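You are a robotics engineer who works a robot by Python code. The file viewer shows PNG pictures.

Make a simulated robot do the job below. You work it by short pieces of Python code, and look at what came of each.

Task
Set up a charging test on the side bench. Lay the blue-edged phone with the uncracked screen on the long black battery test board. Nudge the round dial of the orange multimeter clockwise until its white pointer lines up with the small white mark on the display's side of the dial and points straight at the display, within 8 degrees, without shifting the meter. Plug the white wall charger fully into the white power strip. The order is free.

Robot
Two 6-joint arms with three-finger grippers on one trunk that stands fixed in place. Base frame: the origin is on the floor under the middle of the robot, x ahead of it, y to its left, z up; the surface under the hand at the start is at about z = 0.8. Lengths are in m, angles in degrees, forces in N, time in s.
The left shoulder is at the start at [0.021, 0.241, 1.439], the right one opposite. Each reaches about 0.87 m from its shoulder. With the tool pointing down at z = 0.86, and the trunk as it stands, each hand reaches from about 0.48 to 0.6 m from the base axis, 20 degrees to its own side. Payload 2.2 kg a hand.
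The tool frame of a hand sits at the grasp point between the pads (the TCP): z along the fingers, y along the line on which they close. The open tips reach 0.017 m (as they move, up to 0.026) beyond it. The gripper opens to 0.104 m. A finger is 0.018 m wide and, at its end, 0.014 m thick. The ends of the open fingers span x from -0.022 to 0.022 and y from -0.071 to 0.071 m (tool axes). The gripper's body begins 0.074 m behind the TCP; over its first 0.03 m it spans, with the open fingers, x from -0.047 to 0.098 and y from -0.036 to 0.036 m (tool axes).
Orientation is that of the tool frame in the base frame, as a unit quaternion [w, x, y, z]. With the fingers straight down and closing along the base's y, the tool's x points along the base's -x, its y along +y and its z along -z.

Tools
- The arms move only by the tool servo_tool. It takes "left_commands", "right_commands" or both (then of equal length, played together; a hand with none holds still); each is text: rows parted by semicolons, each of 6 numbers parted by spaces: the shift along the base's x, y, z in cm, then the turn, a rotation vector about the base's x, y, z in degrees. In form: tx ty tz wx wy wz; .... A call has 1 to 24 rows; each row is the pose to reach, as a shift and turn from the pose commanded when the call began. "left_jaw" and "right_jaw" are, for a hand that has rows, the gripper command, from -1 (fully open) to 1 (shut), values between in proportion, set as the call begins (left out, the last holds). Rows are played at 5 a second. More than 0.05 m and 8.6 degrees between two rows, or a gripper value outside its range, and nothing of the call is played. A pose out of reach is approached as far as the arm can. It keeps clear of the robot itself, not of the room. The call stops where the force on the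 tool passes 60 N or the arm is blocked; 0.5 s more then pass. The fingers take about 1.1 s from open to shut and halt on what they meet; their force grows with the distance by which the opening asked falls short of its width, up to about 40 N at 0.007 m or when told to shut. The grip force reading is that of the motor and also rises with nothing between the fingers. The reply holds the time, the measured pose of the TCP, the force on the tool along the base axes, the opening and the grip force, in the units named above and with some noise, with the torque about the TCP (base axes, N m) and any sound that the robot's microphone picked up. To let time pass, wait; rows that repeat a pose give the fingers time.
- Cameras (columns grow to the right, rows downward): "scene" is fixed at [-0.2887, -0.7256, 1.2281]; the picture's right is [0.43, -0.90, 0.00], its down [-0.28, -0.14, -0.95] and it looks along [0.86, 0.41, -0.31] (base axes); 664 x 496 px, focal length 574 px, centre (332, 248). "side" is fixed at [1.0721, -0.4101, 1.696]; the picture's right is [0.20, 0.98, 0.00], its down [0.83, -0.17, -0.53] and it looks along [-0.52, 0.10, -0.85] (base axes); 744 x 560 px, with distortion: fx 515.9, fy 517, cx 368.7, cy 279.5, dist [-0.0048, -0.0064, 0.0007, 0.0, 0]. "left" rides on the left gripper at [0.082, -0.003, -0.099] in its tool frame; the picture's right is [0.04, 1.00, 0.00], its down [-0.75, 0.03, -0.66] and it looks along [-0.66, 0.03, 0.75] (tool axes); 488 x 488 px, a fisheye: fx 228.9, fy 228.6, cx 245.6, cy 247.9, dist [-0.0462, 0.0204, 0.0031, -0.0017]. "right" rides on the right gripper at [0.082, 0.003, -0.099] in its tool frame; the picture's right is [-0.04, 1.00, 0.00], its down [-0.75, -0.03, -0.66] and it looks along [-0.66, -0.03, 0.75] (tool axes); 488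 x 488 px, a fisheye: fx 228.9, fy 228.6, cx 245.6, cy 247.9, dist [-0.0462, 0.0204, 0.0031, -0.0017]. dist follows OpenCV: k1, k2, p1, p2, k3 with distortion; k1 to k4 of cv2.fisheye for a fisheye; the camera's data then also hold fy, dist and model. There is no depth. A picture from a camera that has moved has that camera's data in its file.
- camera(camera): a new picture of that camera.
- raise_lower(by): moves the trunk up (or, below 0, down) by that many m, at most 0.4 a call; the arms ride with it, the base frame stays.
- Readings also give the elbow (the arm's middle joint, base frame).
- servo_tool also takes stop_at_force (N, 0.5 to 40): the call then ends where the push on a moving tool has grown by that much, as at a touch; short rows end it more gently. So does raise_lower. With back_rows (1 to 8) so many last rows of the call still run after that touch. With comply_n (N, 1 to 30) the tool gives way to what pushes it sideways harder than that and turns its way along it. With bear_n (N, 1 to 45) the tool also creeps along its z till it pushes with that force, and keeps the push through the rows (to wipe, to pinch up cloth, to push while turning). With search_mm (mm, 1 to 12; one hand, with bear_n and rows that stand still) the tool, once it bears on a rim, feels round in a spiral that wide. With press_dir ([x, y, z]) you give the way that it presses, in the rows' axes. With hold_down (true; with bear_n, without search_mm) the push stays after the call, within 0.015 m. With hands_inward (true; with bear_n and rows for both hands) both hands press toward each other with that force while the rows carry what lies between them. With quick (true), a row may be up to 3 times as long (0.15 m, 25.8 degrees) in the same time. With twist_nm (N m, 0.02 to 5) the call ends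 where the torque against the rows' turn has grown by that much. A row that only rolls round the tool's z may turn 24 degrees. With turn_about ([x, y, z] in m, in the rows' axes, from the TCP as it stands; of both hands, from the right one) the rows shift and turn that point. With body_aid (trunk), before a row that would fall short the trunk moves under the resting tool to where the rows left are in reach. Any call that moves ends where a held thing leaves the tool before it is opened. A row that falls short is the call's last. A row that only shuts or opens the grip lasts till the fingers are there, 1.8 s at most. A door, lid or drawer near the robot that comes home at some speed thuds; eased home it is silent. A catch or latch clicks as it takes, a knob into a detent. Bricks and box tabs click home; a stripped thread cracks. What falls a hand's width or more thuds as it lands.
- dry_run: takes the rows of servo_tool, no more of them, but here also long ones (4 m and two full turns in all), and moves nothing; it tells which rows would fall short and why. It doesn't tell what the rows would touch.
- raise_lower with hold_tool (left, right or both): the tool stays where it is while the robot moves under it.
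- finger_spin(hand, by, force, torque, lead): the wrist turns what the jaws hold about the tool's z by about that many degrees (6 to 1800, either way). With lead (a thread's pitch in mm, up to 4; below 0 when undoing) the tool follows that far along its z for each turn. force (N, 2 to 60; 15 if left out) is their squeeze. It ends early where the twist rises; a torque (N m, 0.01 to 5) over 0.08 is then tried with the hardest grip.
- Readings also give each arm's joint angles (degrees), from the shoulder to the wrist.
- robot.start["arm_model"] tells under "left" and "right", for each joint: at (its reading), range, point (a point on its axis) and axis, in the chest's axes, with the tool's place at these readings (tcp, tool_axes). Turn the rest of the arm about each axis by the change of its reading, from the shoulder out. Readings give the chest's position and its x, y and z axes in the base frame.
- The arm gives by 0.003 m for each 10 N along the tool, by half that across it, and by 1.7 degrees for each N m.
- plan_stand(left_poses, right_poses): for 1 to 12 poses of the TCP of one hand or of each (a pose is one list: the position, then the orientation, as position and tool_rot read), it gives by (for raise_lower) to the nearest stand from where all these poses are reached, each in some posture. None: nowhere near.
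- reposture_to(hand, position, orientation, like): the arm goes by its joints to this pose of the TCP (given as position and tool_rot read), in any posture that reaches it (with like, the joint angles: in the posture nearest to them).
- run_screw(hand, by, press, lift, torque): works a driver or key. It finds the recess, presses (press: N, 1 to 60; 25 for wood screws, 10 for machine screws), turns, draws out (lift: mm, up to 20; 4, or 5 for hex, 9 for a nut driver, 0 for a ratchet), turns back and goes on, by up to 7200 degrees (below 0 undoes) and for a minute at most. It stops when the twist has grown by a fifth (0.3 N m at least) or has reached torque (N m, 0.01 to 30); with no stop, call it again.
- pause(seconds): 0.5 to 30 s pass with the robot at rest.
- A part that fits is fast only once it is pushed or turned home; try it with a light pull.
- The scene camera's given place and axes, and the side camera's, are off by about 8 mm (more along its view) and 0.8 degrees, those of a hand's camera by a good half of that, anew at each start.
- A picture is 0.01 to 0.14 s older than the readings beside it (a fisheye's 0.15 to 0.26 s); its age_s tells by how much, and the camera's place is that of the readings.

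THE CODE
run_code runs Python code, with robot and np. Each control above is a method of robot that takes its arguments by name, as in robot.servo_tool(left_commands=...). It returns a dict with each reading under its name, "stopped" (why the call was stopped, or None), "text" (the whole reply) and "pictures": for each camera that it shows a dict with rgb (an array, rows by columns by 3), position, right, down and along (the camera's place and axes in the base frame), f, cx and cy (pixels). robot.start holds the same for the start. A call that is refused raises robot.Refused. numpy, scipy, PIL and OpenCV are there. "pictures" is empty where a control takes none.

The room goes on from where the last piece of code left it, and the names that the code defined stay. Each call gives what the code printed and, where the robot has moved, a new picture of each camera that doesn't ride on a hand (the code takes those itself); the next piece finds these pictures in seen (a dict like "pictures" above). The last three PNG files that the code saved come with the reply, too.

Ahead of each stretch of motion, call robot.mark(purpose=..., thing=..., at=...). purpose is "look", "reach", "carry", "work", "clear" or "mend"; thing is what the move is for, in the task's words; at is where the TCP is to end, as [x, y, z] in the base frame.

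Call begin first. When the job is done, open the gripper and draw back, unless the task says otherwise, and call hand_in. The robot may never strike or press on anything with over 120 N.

Request:
begin()

```text
The code runs in /workdir/runs/start0.
time_s: 0.0
left_position: [0.4997, 0.2413, 1.031]
left_tool_rot: [0.0, 0.0, 1.0, 0.0]
left_contact_force: [0.4, -0.8, -0.6]
left_moment: [0.0, 0.01, -0.01]
left_finger_gap: 0.1038
left_grasp_force: 0.0
left_joint angles: [26.1, 0.0, 0.0, 87.9, 0.0, -113.9, 0.0]
left_elbow: [0.1979, 0.2437, 1.146]
right_position: [0.4078, -0.4238, 1.0314]
right_tool_rot: [0.001, 0.0, 1.0, 0.0]
right_contact_force: [-1.6, -0.7, -0.3]
right_moment: [-0.01, 0.0, 0.01]
right_finger_gap: 0.1038
right_grasp_force: 0.1
right_joint angles: [10.1, 35.3, 0.0, 100.3, 36.8, -108.3, 6.2]
right_elbow: [0.1019, -0.4385, 1.1687]
trunk travel left (down, up): [-0.631, 0.111]
chest position: [0.0013, -0.0003, 1.4397]
chest axes: [[1.0, 0.0, -0.0029], [0.0, 1.0, 0.0001], [0.0029, -0.0001, 1.0]]
at 0 s; pictures: scene, side
```

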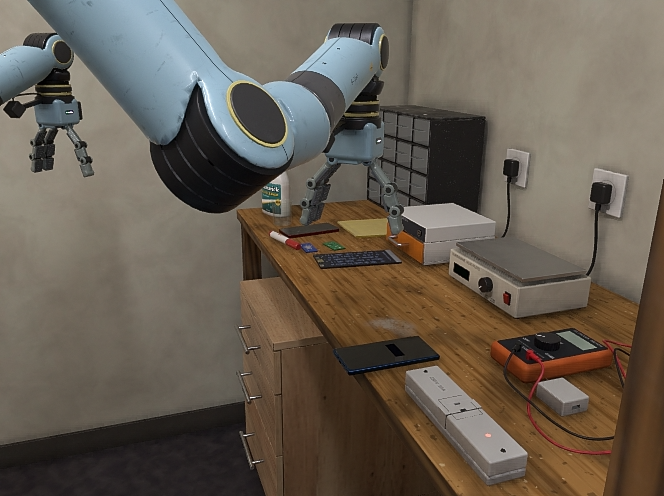

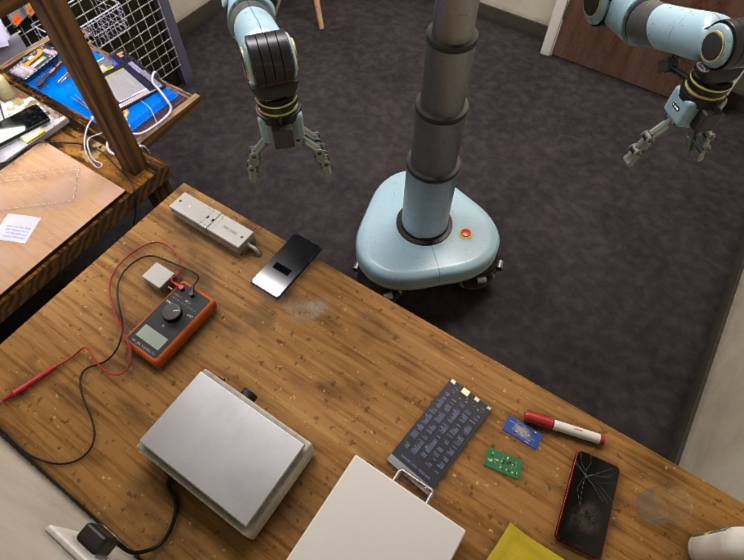

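```python
import numpy as np, cv2, json
from PIL import Image
print(robot.start.keys())
print(robot.start['text'])
for k,v in robot.start['pictures'].items():
    print(k,{a:(b if a!='rgb' else b.shape) for a,b in v.items()})
print(robot.start['arm_model'])
def save(rgb,name,crop=None,scale=1):
    im=Image.fromarray(np.asarray(rgb).astype(np.uint8))
    if crop: im=im.crop(crop)
    if scale!=1: im=im.resize((int(im.width*scale),int(im.height*scale)),Image.LANCZOS)
    im.save(name)
S0=robot.start['pictures']
r=robot.camera(camera='right')
print(r['text'])
R0=r['pictures']['right']
print({a:(b if a!='rgb' else b.shape) for a,b in R0.items()})
save(R0['rgb'],'r0.png',scale=2)
save(S0['side']['rgb'],'side_a.png',(100,170,360,390),4)
save(S0['scene']['rgb'],'scene_a.png',(320,300,664,496),3.5)
```

```text
dict_keys(['stopped', 'text', 'time_s', 'left_position', 'left_tool_rot', 'left_contact_force', 'left_moment', 'left_finger_gap', 'left_grasp_force', 'left_joint angles', 'left_elbow', 'right_position', 'right_tool_rot', 'right_contact_force', 'right_moment', 'right_finger_gap', 'right_grasp_force', 'right_joint angles', 'right_elbow', 'trunk travel left (down, up)', 'chest position', 'chest axes', 'pictures', 'arm_model'])
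time_s: 0.0
left_position: [0.4997, 0.2413, 1.031]
left_tool_rot: [0.0, 0.0, 1.0, 0.0]
left_contact_force: [0.4, -0.8, -0.6]
left_moment: [0.0, 0.01, -0.01]
left_finger_gap: 0.1038
left_grasp_force: 0.0
left_joint angles: [26.1, 0.0, 0.0, 87.9, 0.0, -113.9, 0.0]
left_elbow: [0.1979, 0.2437, 1.146]
right_position: [0.4078, -0.4238, 1.0314]
right_tool_rot: [0.001, 0.0, 1.0, 0.0]
right_contact_force: [-1.6, -0.7, -0.3]
right_moment: [-0.01, 0.0, 0.01]
right_finger_gap: 0.1038
right_grasp_force: 0.1
right_joint angles: [10.1, 35.3, 0.0, 100.3, 36.8, -108.3, 6.2]
right_elbow: [0.1019, -0.4385, 1.1687]
trunk travel left (down, up): [-0.631, 0.111]
chest position: [0.0013, -0.0003, 1.4397]
chest axes: [[1.0, 0.0, -0.0029], [0.0, 1.0, 0.0001], [0.0029, -0.0001, 1.0]]
scene {'position': array([-0.2887, -0.7256,  1.2281]), 'right': array([ 0.4326, -0.9016,  0.    ]), 'down': array([-0.2836, -0.1361, -0.9492]), 'along': array([ 0.8558,  0.4107, -0.3146]), 'f': 573.5, 'cx': 332.0, 'cy': 248.0, 'age_s': 0.048, 'rgb': (496, 664, 3)}
right {'position': array([ 0.3263, -0.4205,  1.1296]), 'right': array([ 3.850e-02,  9.992e-01, -4.000e-04]), 'down': array([ 0.7562, -0.0289,  0.6538]), 'along': array([ 0.6533, -0.0254, -0.7568]), 'f': 228.9, 'cx': 245.6, 'cy': 247.9, 'fy': 228.6, 'dist': array([-0.0462,  0.0204,  0.0031, -0.0017]), 'model': 'fisheye', 'age_s': 0.186, 'rgb': (488, 488, 3)}
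left {'position': array([0.4174, 0.2382, 1.1311]), 'right': array([-4.010e-02,  9.992e-01,  3.000e-04]), 'down': array([0.7544, 0.0301, 0.6557]), 'along': array([ 0.6551,  0.0265, -0.755 ]), 'f': 228.9, 'cx': 245.6, 'cy': 247.9, 'fy': 228.6, 'dist': array([-0.0462,  0.0204,  0.0031, -0.0017]), 'model': 'fisheye', 'age_s': 0.207, 'rgb': (488, 488, 3)}
side {'position': array([ 1.0721, -0.4101,  1.696 ]), 'right': array([0.1958, 0.9806, 0.    ]), 'down': array([ 0.8325, -0.1662, -0.5286]), 'along': array([-0.5183,  0.1035, -0.8489]), 'f': 515.9, 'cx': 368.7, 'cy': 279.5, 'fy': 517.0, 'dist': array([-0.0048, -0.0064,  0.0007,  0.    ,  0.    ]), 'model': 'radial', 'age_s': 0.037, 'rgb': (560, 744, 3)}
{'left': {'at': [26.08, 0.0, 0.0, 87.95, 0.0, -113.88, 0.0], 'range': [[-66.0, 170.0], [-23.0, 147.0], [0.0, 0.0], [2.0, 144.0], [-164.0, 164.0], [-115.0, 115.0], [-172.0, 172.0]], 'point': [[0.0195, 0.1703, 0.0002], [0.0195, 0.2413, 0.0002], [0.0648, 0.2413, -0.0922], [0.1978, 0.2413, -0.2946], [0.3028, 0.2413, -0.2811], [0.4995, 0.2413, -0.1933], [0.4997, 0.2413, -0.2483]], 'axis': [[0.0, -1.0, 0.0001], [0.898, 0.0, 0.4399], [0.0, 0.0, 0.0], [0.0, -1.0, 0.0001], [-0.9132, 0.0, -0.4074], [0.0, -1.0, 0.0], [-0.0029, 0.0, 1.0]], 'slides': [False, False, False, False, False, False, False], 'tcp': [0.5001, 0.2413, -0.4055], 'tool_axes': [[-1.0, -0.0001, -0.0029], [-0.0001, 1.0, 0.0], [0.0029, 0.0, -1.0]]}, 'right': {'at': [10.05, 35.27, 0.0, 100.34, 36.77, -108.3, 6.22], 'range': [[-66.0, 170.0], [-23.0, 147.0], [0.0, 0.0], [2.0, 144.0], [-164.0, 164.0], [-115.0, 115.0], [-172.0, 172.0]], 'point': [[0.0195, -0.1701, 0.0003], [0.0195, -0.2411, 0.0003], [0.0342, -0.3005, -0.0825], [0.0985, -0.4392, -0.2703], [0.2037, -0.446, -0.2613], [0.4069, -0.4237, -0.1932], [0.407, -0.4237, -0.2482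]], 'axis': [[0.0, -1.0, 0.0001], [-0.9846, 0.0, -0.1749], [0.0, 0.0, 0.0], [-0.101, -0.8164, 0.5685], [0.943, 0.1036, 0.3163], [0.109, -0.994, 0.0008], [0.0025, -0.0005, -1.0]], 'slides': [False, False, False, False, False, False, False], 'tcp': [0.4074, -0.4238, -0.4053], 'tool_axes': [[-1.0, -0.0006, -0.0025], [-0.0006, 1.0, -0.0005], [0.0025, -0.0005, -1.0]]}}
taken
{'position': array([ 0.3263, -0.4205,  1.1296]), 'right': array([ 3.850e-02,  9.992e-01, -4.000e-04]), 'down': array([ 0.7562, -0.0289,  0.6538]), 'along': array([ 0.6533, -0.0254, -0.7568]), 'f': 228.9, 'cx': 245.6, 'cy': 247.9, 'fy': 228.6, 'dist': array([-0.0462,  0.0204,  0.0031, -0.0017]), 'model': 'fisheye', 'age_s': 0.186, 'rgb': (488, 488, 3)}
at 0 s; pictures: r0.png, side_a.png, scene_a.png
```

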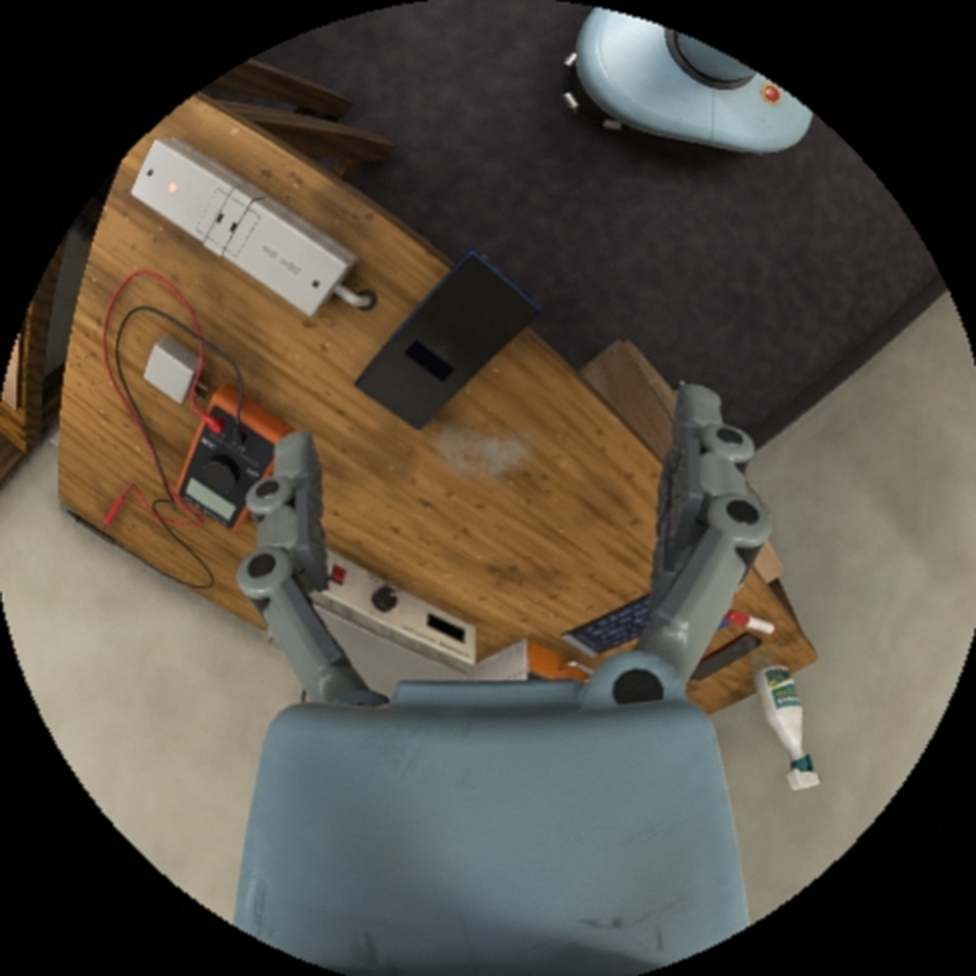

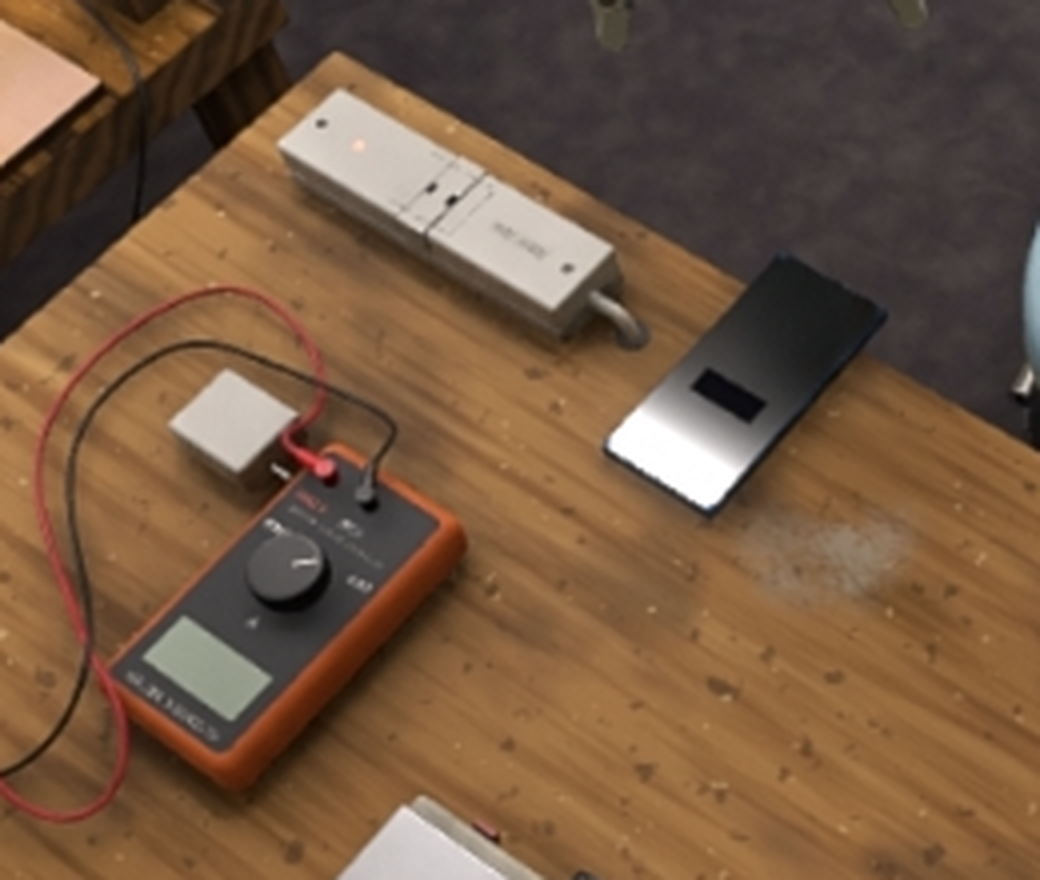

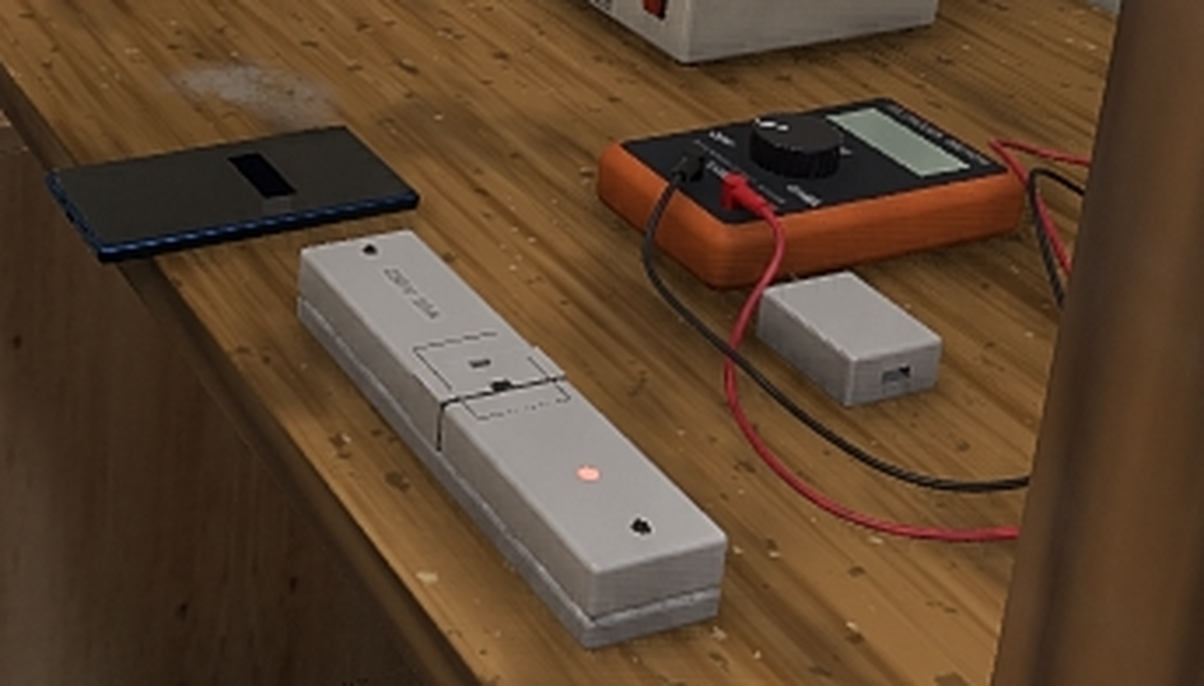

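```python
from scipy.spatial.transform import Rotation as Rot
np.set_printoptions(precision=4,suppress=True,linewidth=160)
def Kof(c): return np.array([[c['f'],0,c['cx']],[0,c.get('fy',c['f']),c['cy']],[0,0,1.]])
def Rof(c): return np.stack([c['right'],c['down'],c['along']],1)
def ray(c,uv):
    p=np.array(uv,float).reshape(1,1,2)
    m=c.get('model')
    if m=='fisheye': n=cv2.fisheye.undistortPoints(p,Kof(c),np.array(c['dist'],float)).ravel()
    elif m: n=cv2.undistortPoints(p,Kof(c),np.array(c['dist'],float)).ravel()
    else: n=np.array([(uv[0]-c['cx'])/c['f'],(uv[1]-c['cy'])/c['f']])
    d=Rof(c)@np.array([n[0],n[1],1]); return np.array(c['position'],float),d/np.linalg.norm(d)
def proj(c,P):
    P=np.atleast_2d(np.array(P,float)); q=(P-c['position'])@Rof(c)
    m=c.get('model')
    if m=='fisheye':
        r=np.hypot(q[:,0],q[:,1]); th=np.arctan2(r,q[:,2]); k=c['dist']
        td=th*(1+k[0]*th**2+k[1]*th**4+k[2]*th**6+k[3]*th**8)
        x=q[:,0]/np.maximum(r,1e-12)*td; y=q[:,1]/np.maximum(r,1e-12)*td
        return np.stack([c['f']*x+c['cx'],c['fy']*y+c['cy']],1)
    if m: return cv2.projectPoints(q,np.zeros(3),np.zeros(3),Kof(c),np.array(c['dist'],float))[0].reshape(-1,2)
    return np.stack([c['f']*q[:,0]/q[:,2]+c['cx'],c['f']*q[:,1]/q[:,2]+c['cy']],1)
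def onz(c,uv,z):
    o,d=ray(c,uv); return o+d*(z-o[2])/d[2]
def tri(*obs):
    A=np.zeros((3,3));b=np.zeros(3);rs=[]
    for c,uv in obs:
        o,d=ray(c,uv);M=np.eye(3)-np.outer(d,d);A+=M;b+=M@o;rs.append((o,d))
    P=np.linalg.solve(A,b)
    return P,[round(float(np.linalg.norm(np.cross(P-o,d)))*1000,1) for o,d in rs]
from PIL import ImageDraw
def zoom(c,name,box,scale,pts=None,grid=10,gamma=1.0):
    rgb=np.asarray(c['rgb']).astype(float)
    if gamma!=1: rgb=255*(rgb/255)**gamma
    im=Image.fromarray(rgb.astype(np.uint8)).crop(box)
    im=im.resize((int(im.width*scale),int(im.height*scale)),Image.BICUBIC)
    d=ImageDraw.Draw(im)
    if grid:
        for u in range((box[0]//grid+1)*grid,box[2],grid):
            x=(u-box[0]+.5)*scale; d.line([x,0,x,8],fill=(255,255,0)); d.text((x+2,8),str(u),fill=(255,255,0))
        for v in range((box[1]//grid+1)*grid,box[3],grid):
            y=(v-box[1]+.5)*scale; d.line([0,y,8,y],fill=(255,255,0)); d.text((10,y-5),str(v),fill=(255,255,0))
    if pts is not None:
        for p in pts:
            x=(p[0]-box[0]+.5)*scale;y=(p[1]-box[1]+.5)*scale
            d.ellipse([x-2,y-2,x+2,y+2],outline=(0,255,0))
    im.save(name)
def unz(box,scale,xy): return (xy[0]/scale+box[0]-.5, xy[1]/scale+box[1]-.5)
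L0=S0['left']
save(L0['rgb'],'l0.png',scale=2)
save(S0['side']['rgb'],'side_b.png',(370,360,650,560),4)
save(S0['scene']['rgb'],'scene_b.png',(240,180,460,300),5)
```

```text
at 0 s; pictures: l0.png, side_b.png, scene_b.png
```

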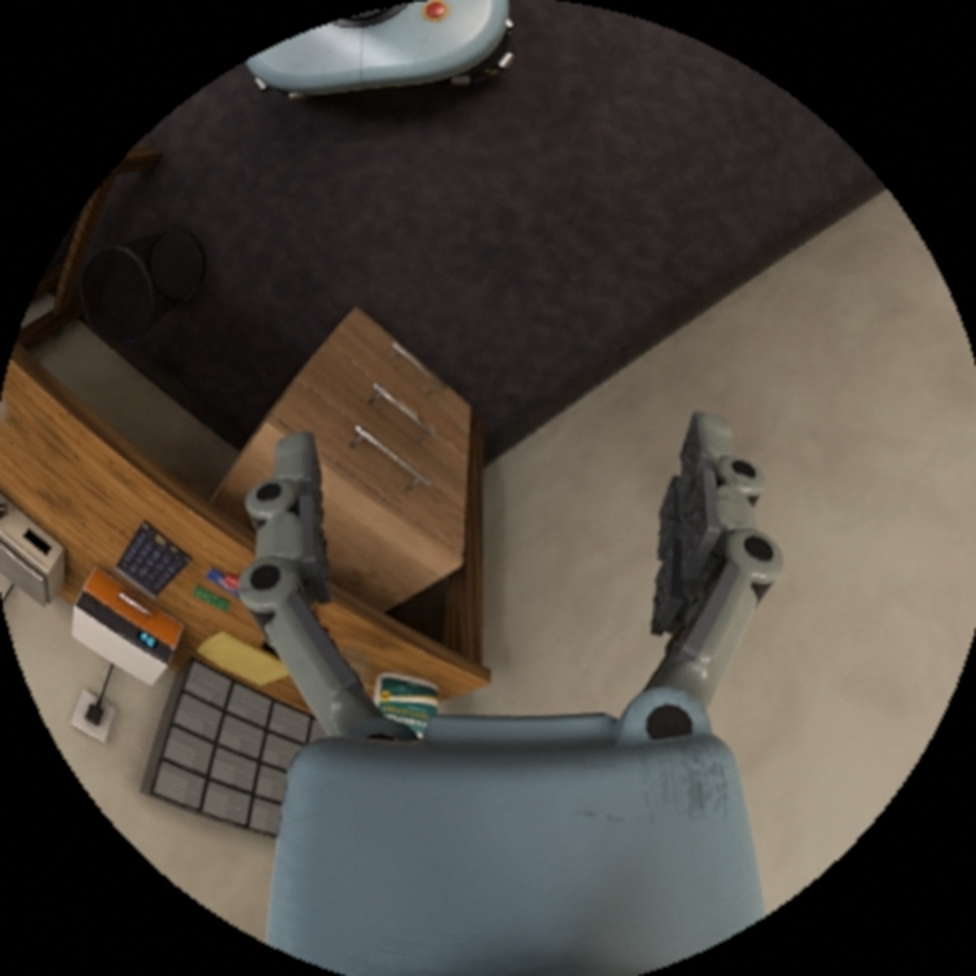

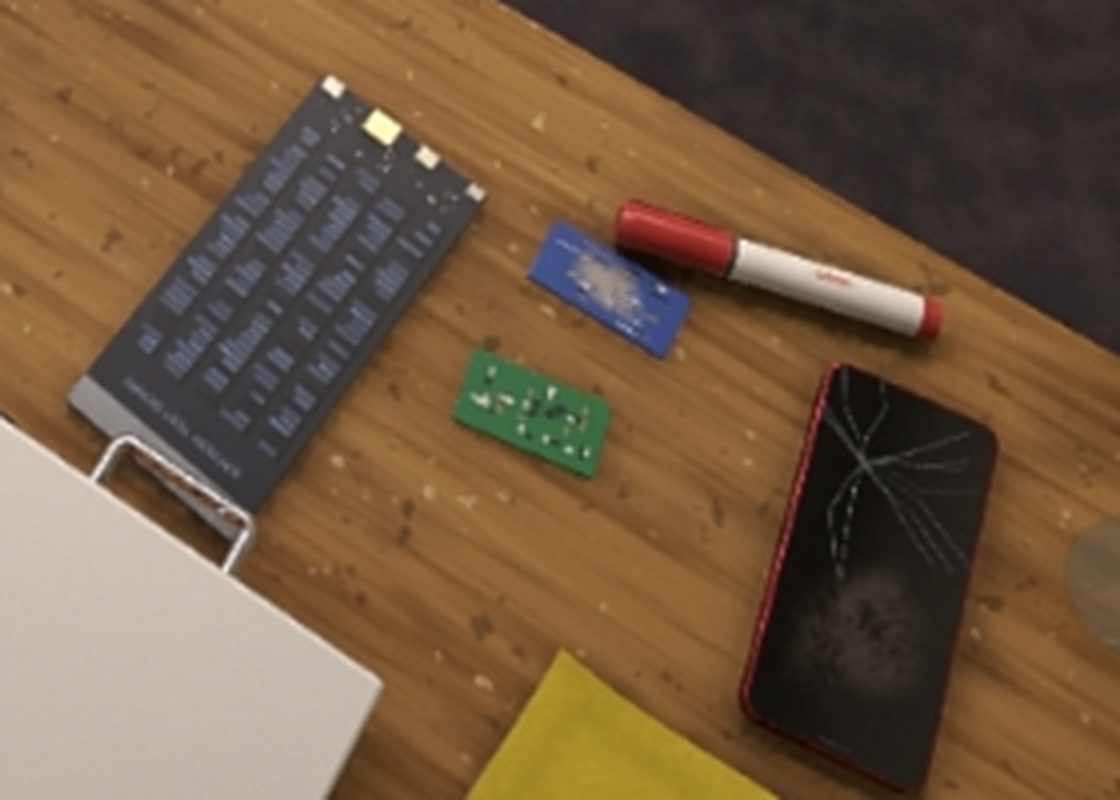

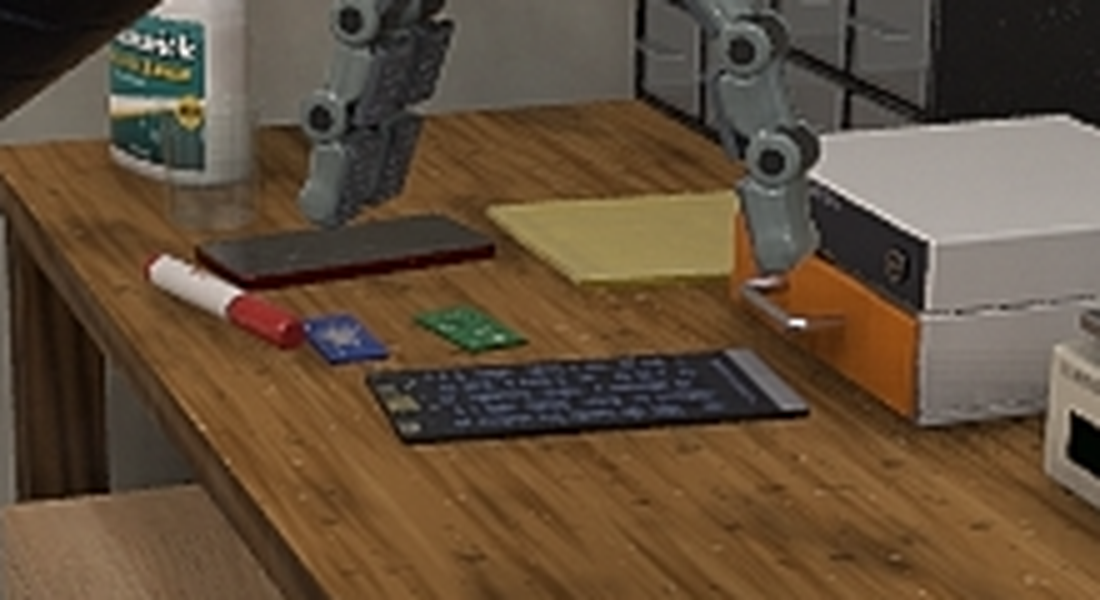

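```python
def avgpic(cam,n=6):
    ps=[robot.camera(camera=cam)['pictures'][cam] for i in range(n)]
    c=dict(ps[-1]); c['rgb']=np.mean([p['rgb'].astype(float) for p in ps],0)
    for k in ['position','right','down','along']: c[k]=np.mean([p[k] for p in ps],0)
    return c
R0=avgpic('right');SI=avgpic('side');SC=avgpic('scene')
zoom(R0,'a.png',(55,60,195,170),8)
zoom(R0,'b.png',(55,155,165,275),8)
zoom(R0,'c.png',(165,115,285,225),8,gamma=0.7)
print(robot.camera(camera='side')['text'])
```

```text
taken
at 0 s; pictures: a.png, b.png, c.png
```

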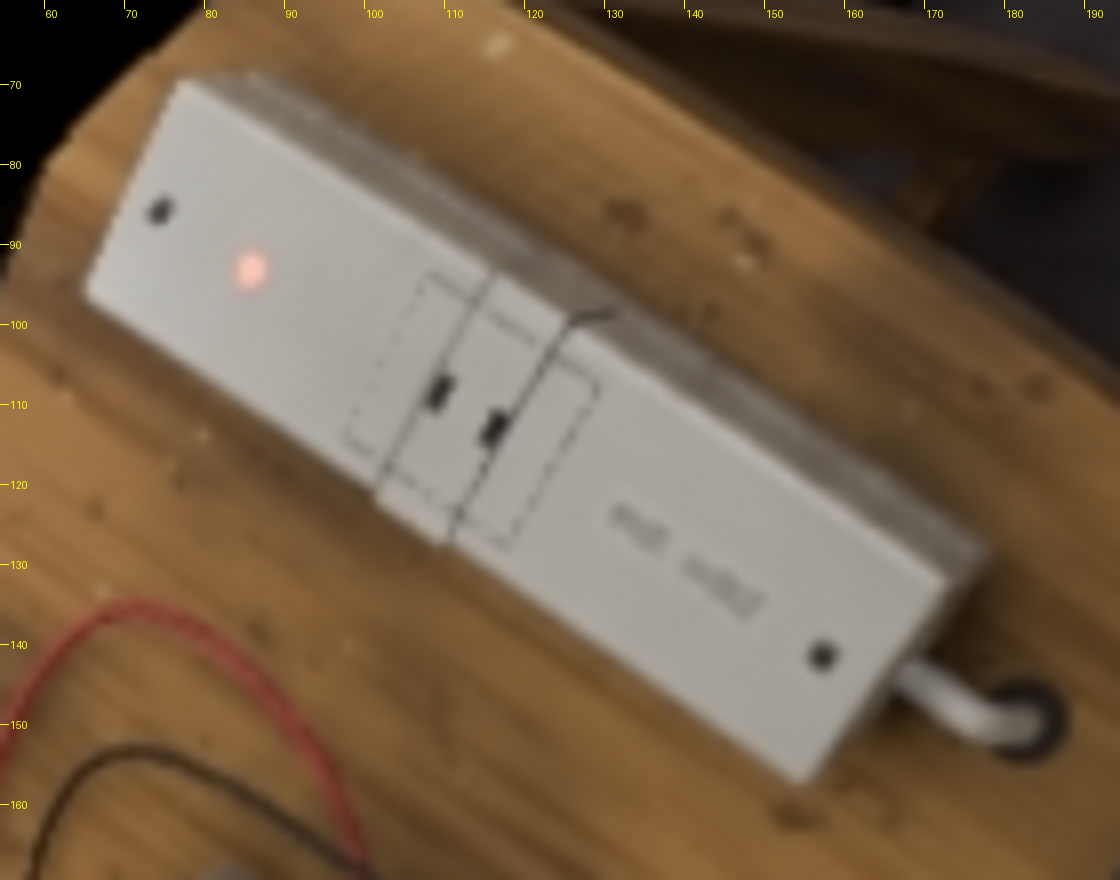

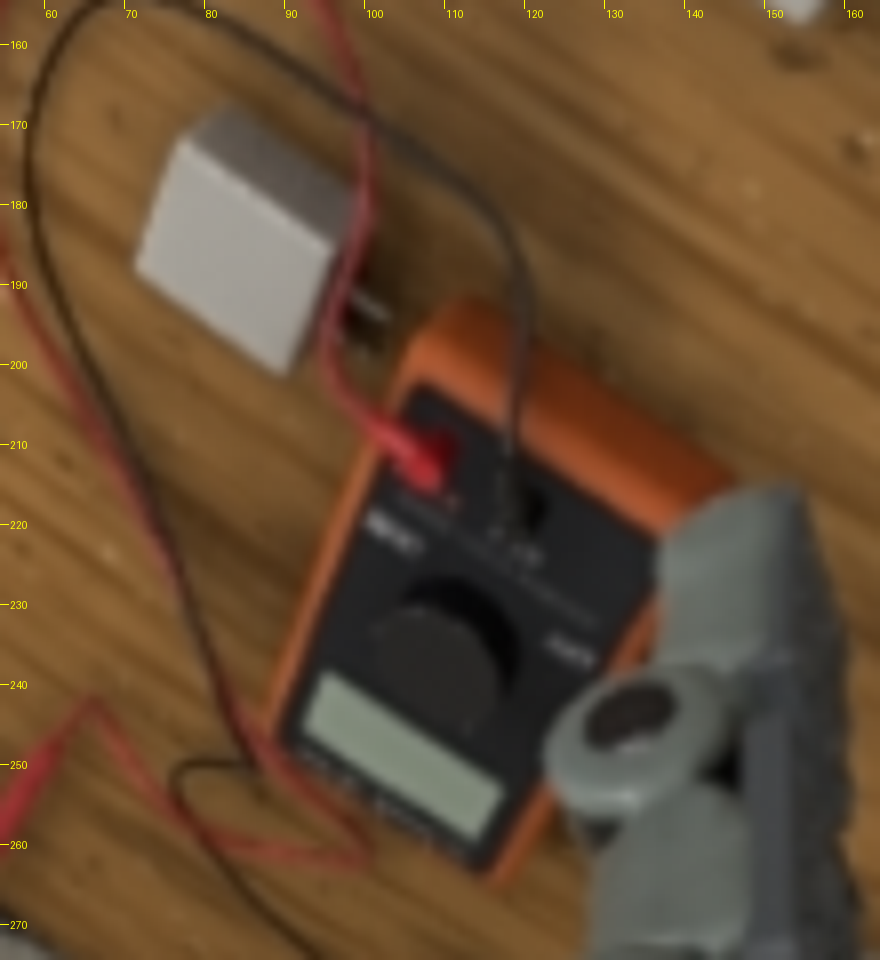

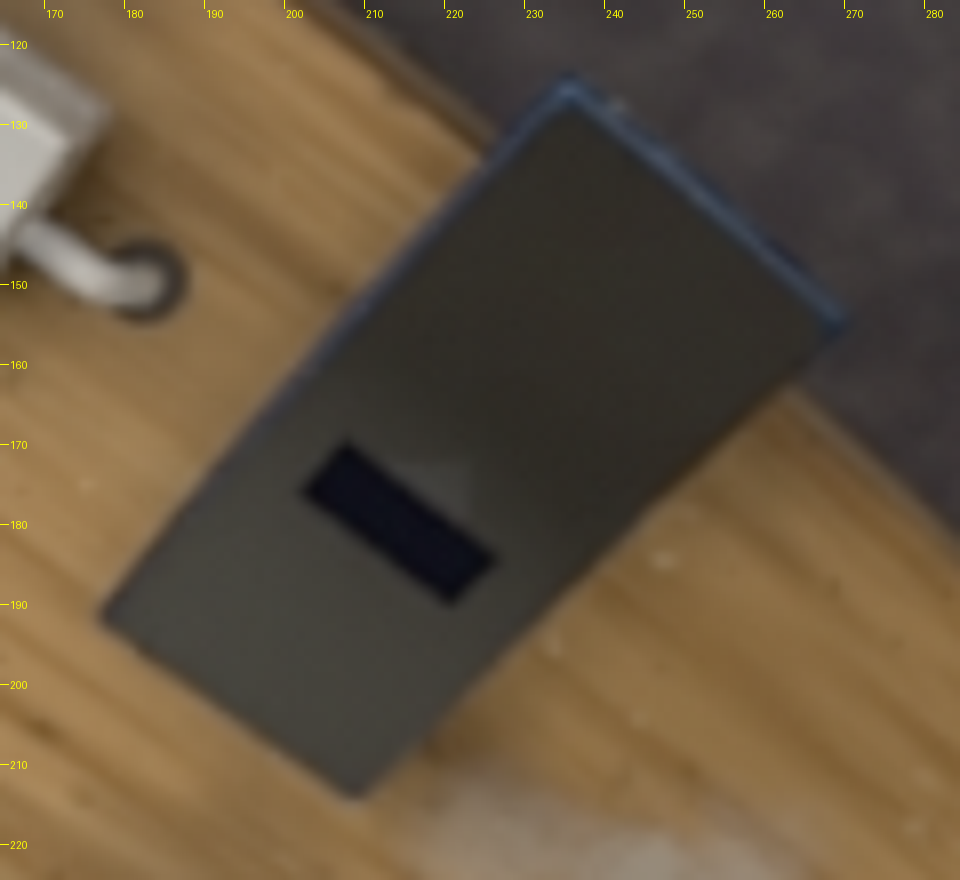

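```python
zoom(SI,'a.png',(160,180,330,310),7)
zoom(SI,'b.png',(120,255,230,375),9)
zoom(SI,'c.png',(380,370,560,505),6)
```

```text
at 0 s; pictures: a.png, b.png, c.png
```

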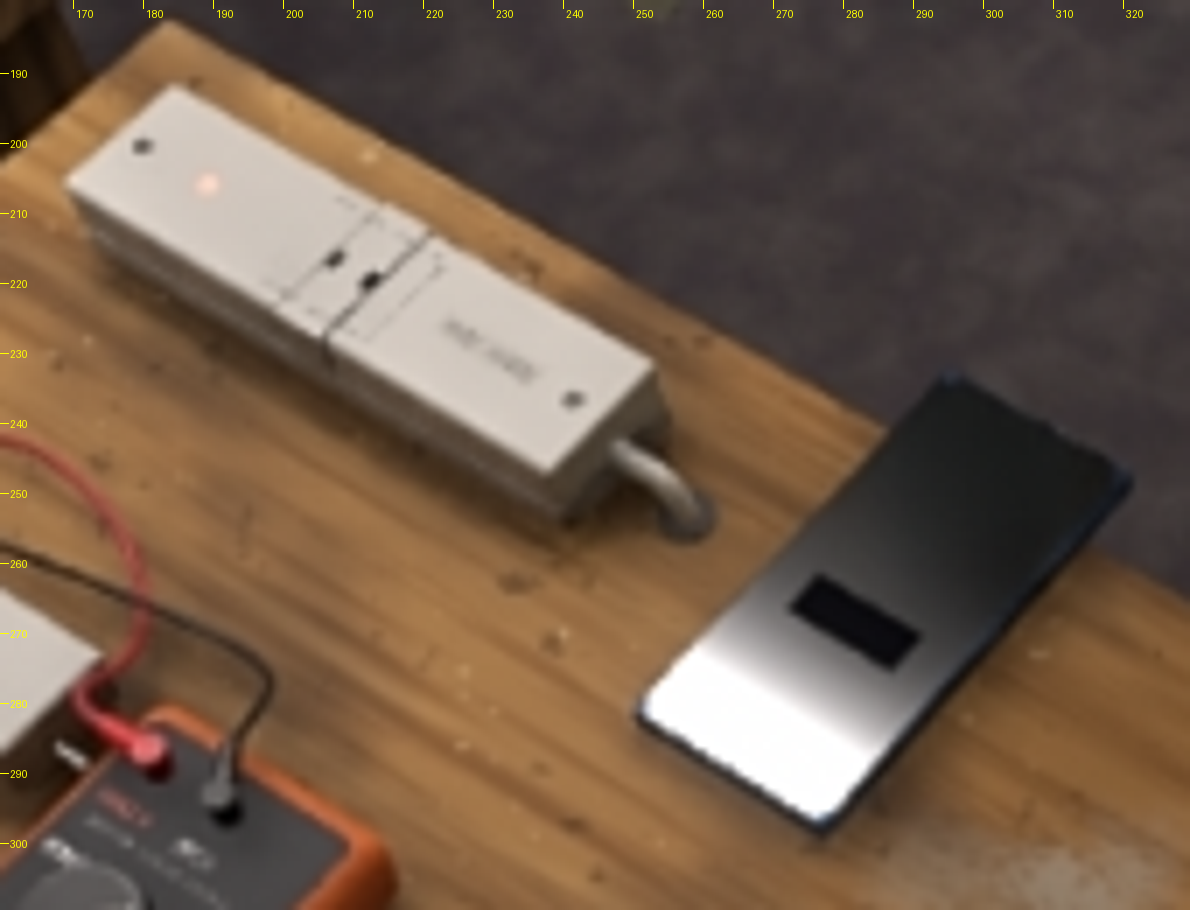

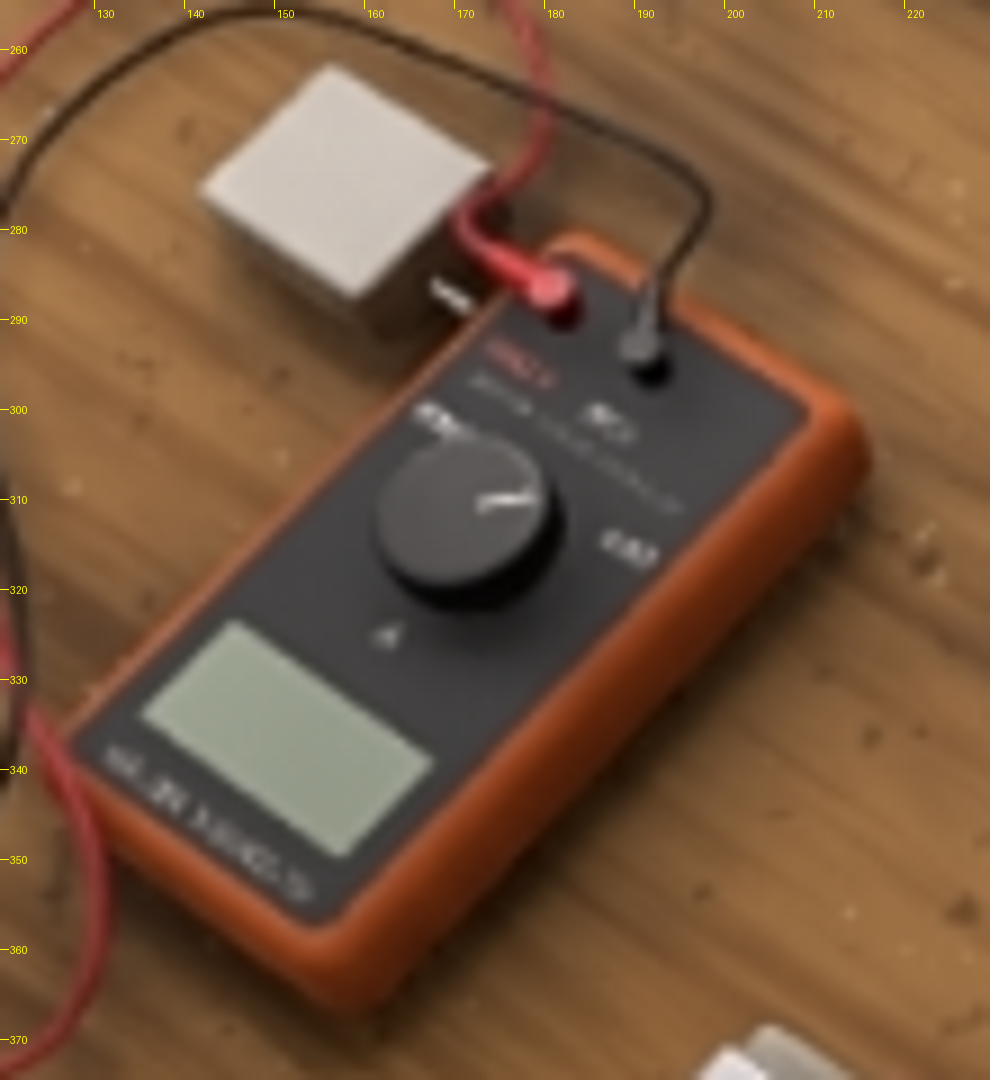

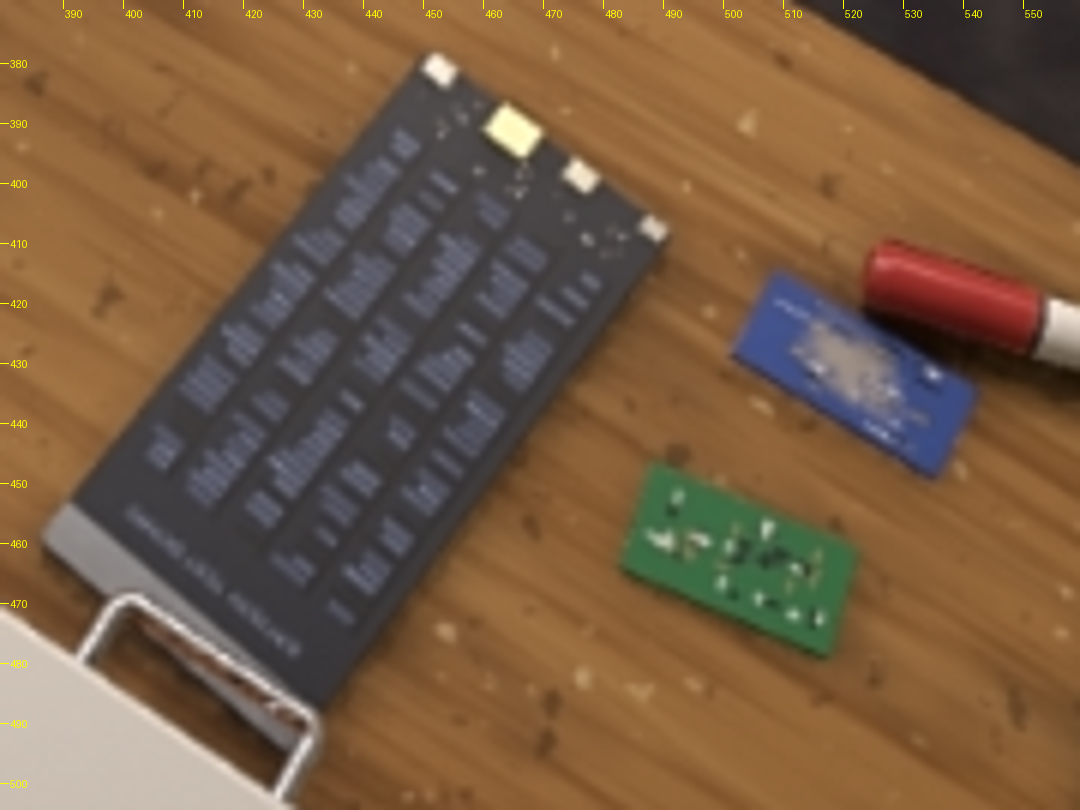

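```python
zoom(SC,'a2.png',(325,325,535,490),5.5)
zoom(SC,'b2.png',(480,315,630,425),8)
zoom(SC,'c2.png',(265,215,435,280),7)
```

```text
at 0 s; pictures: a2.png, b2.png, c2.png
```

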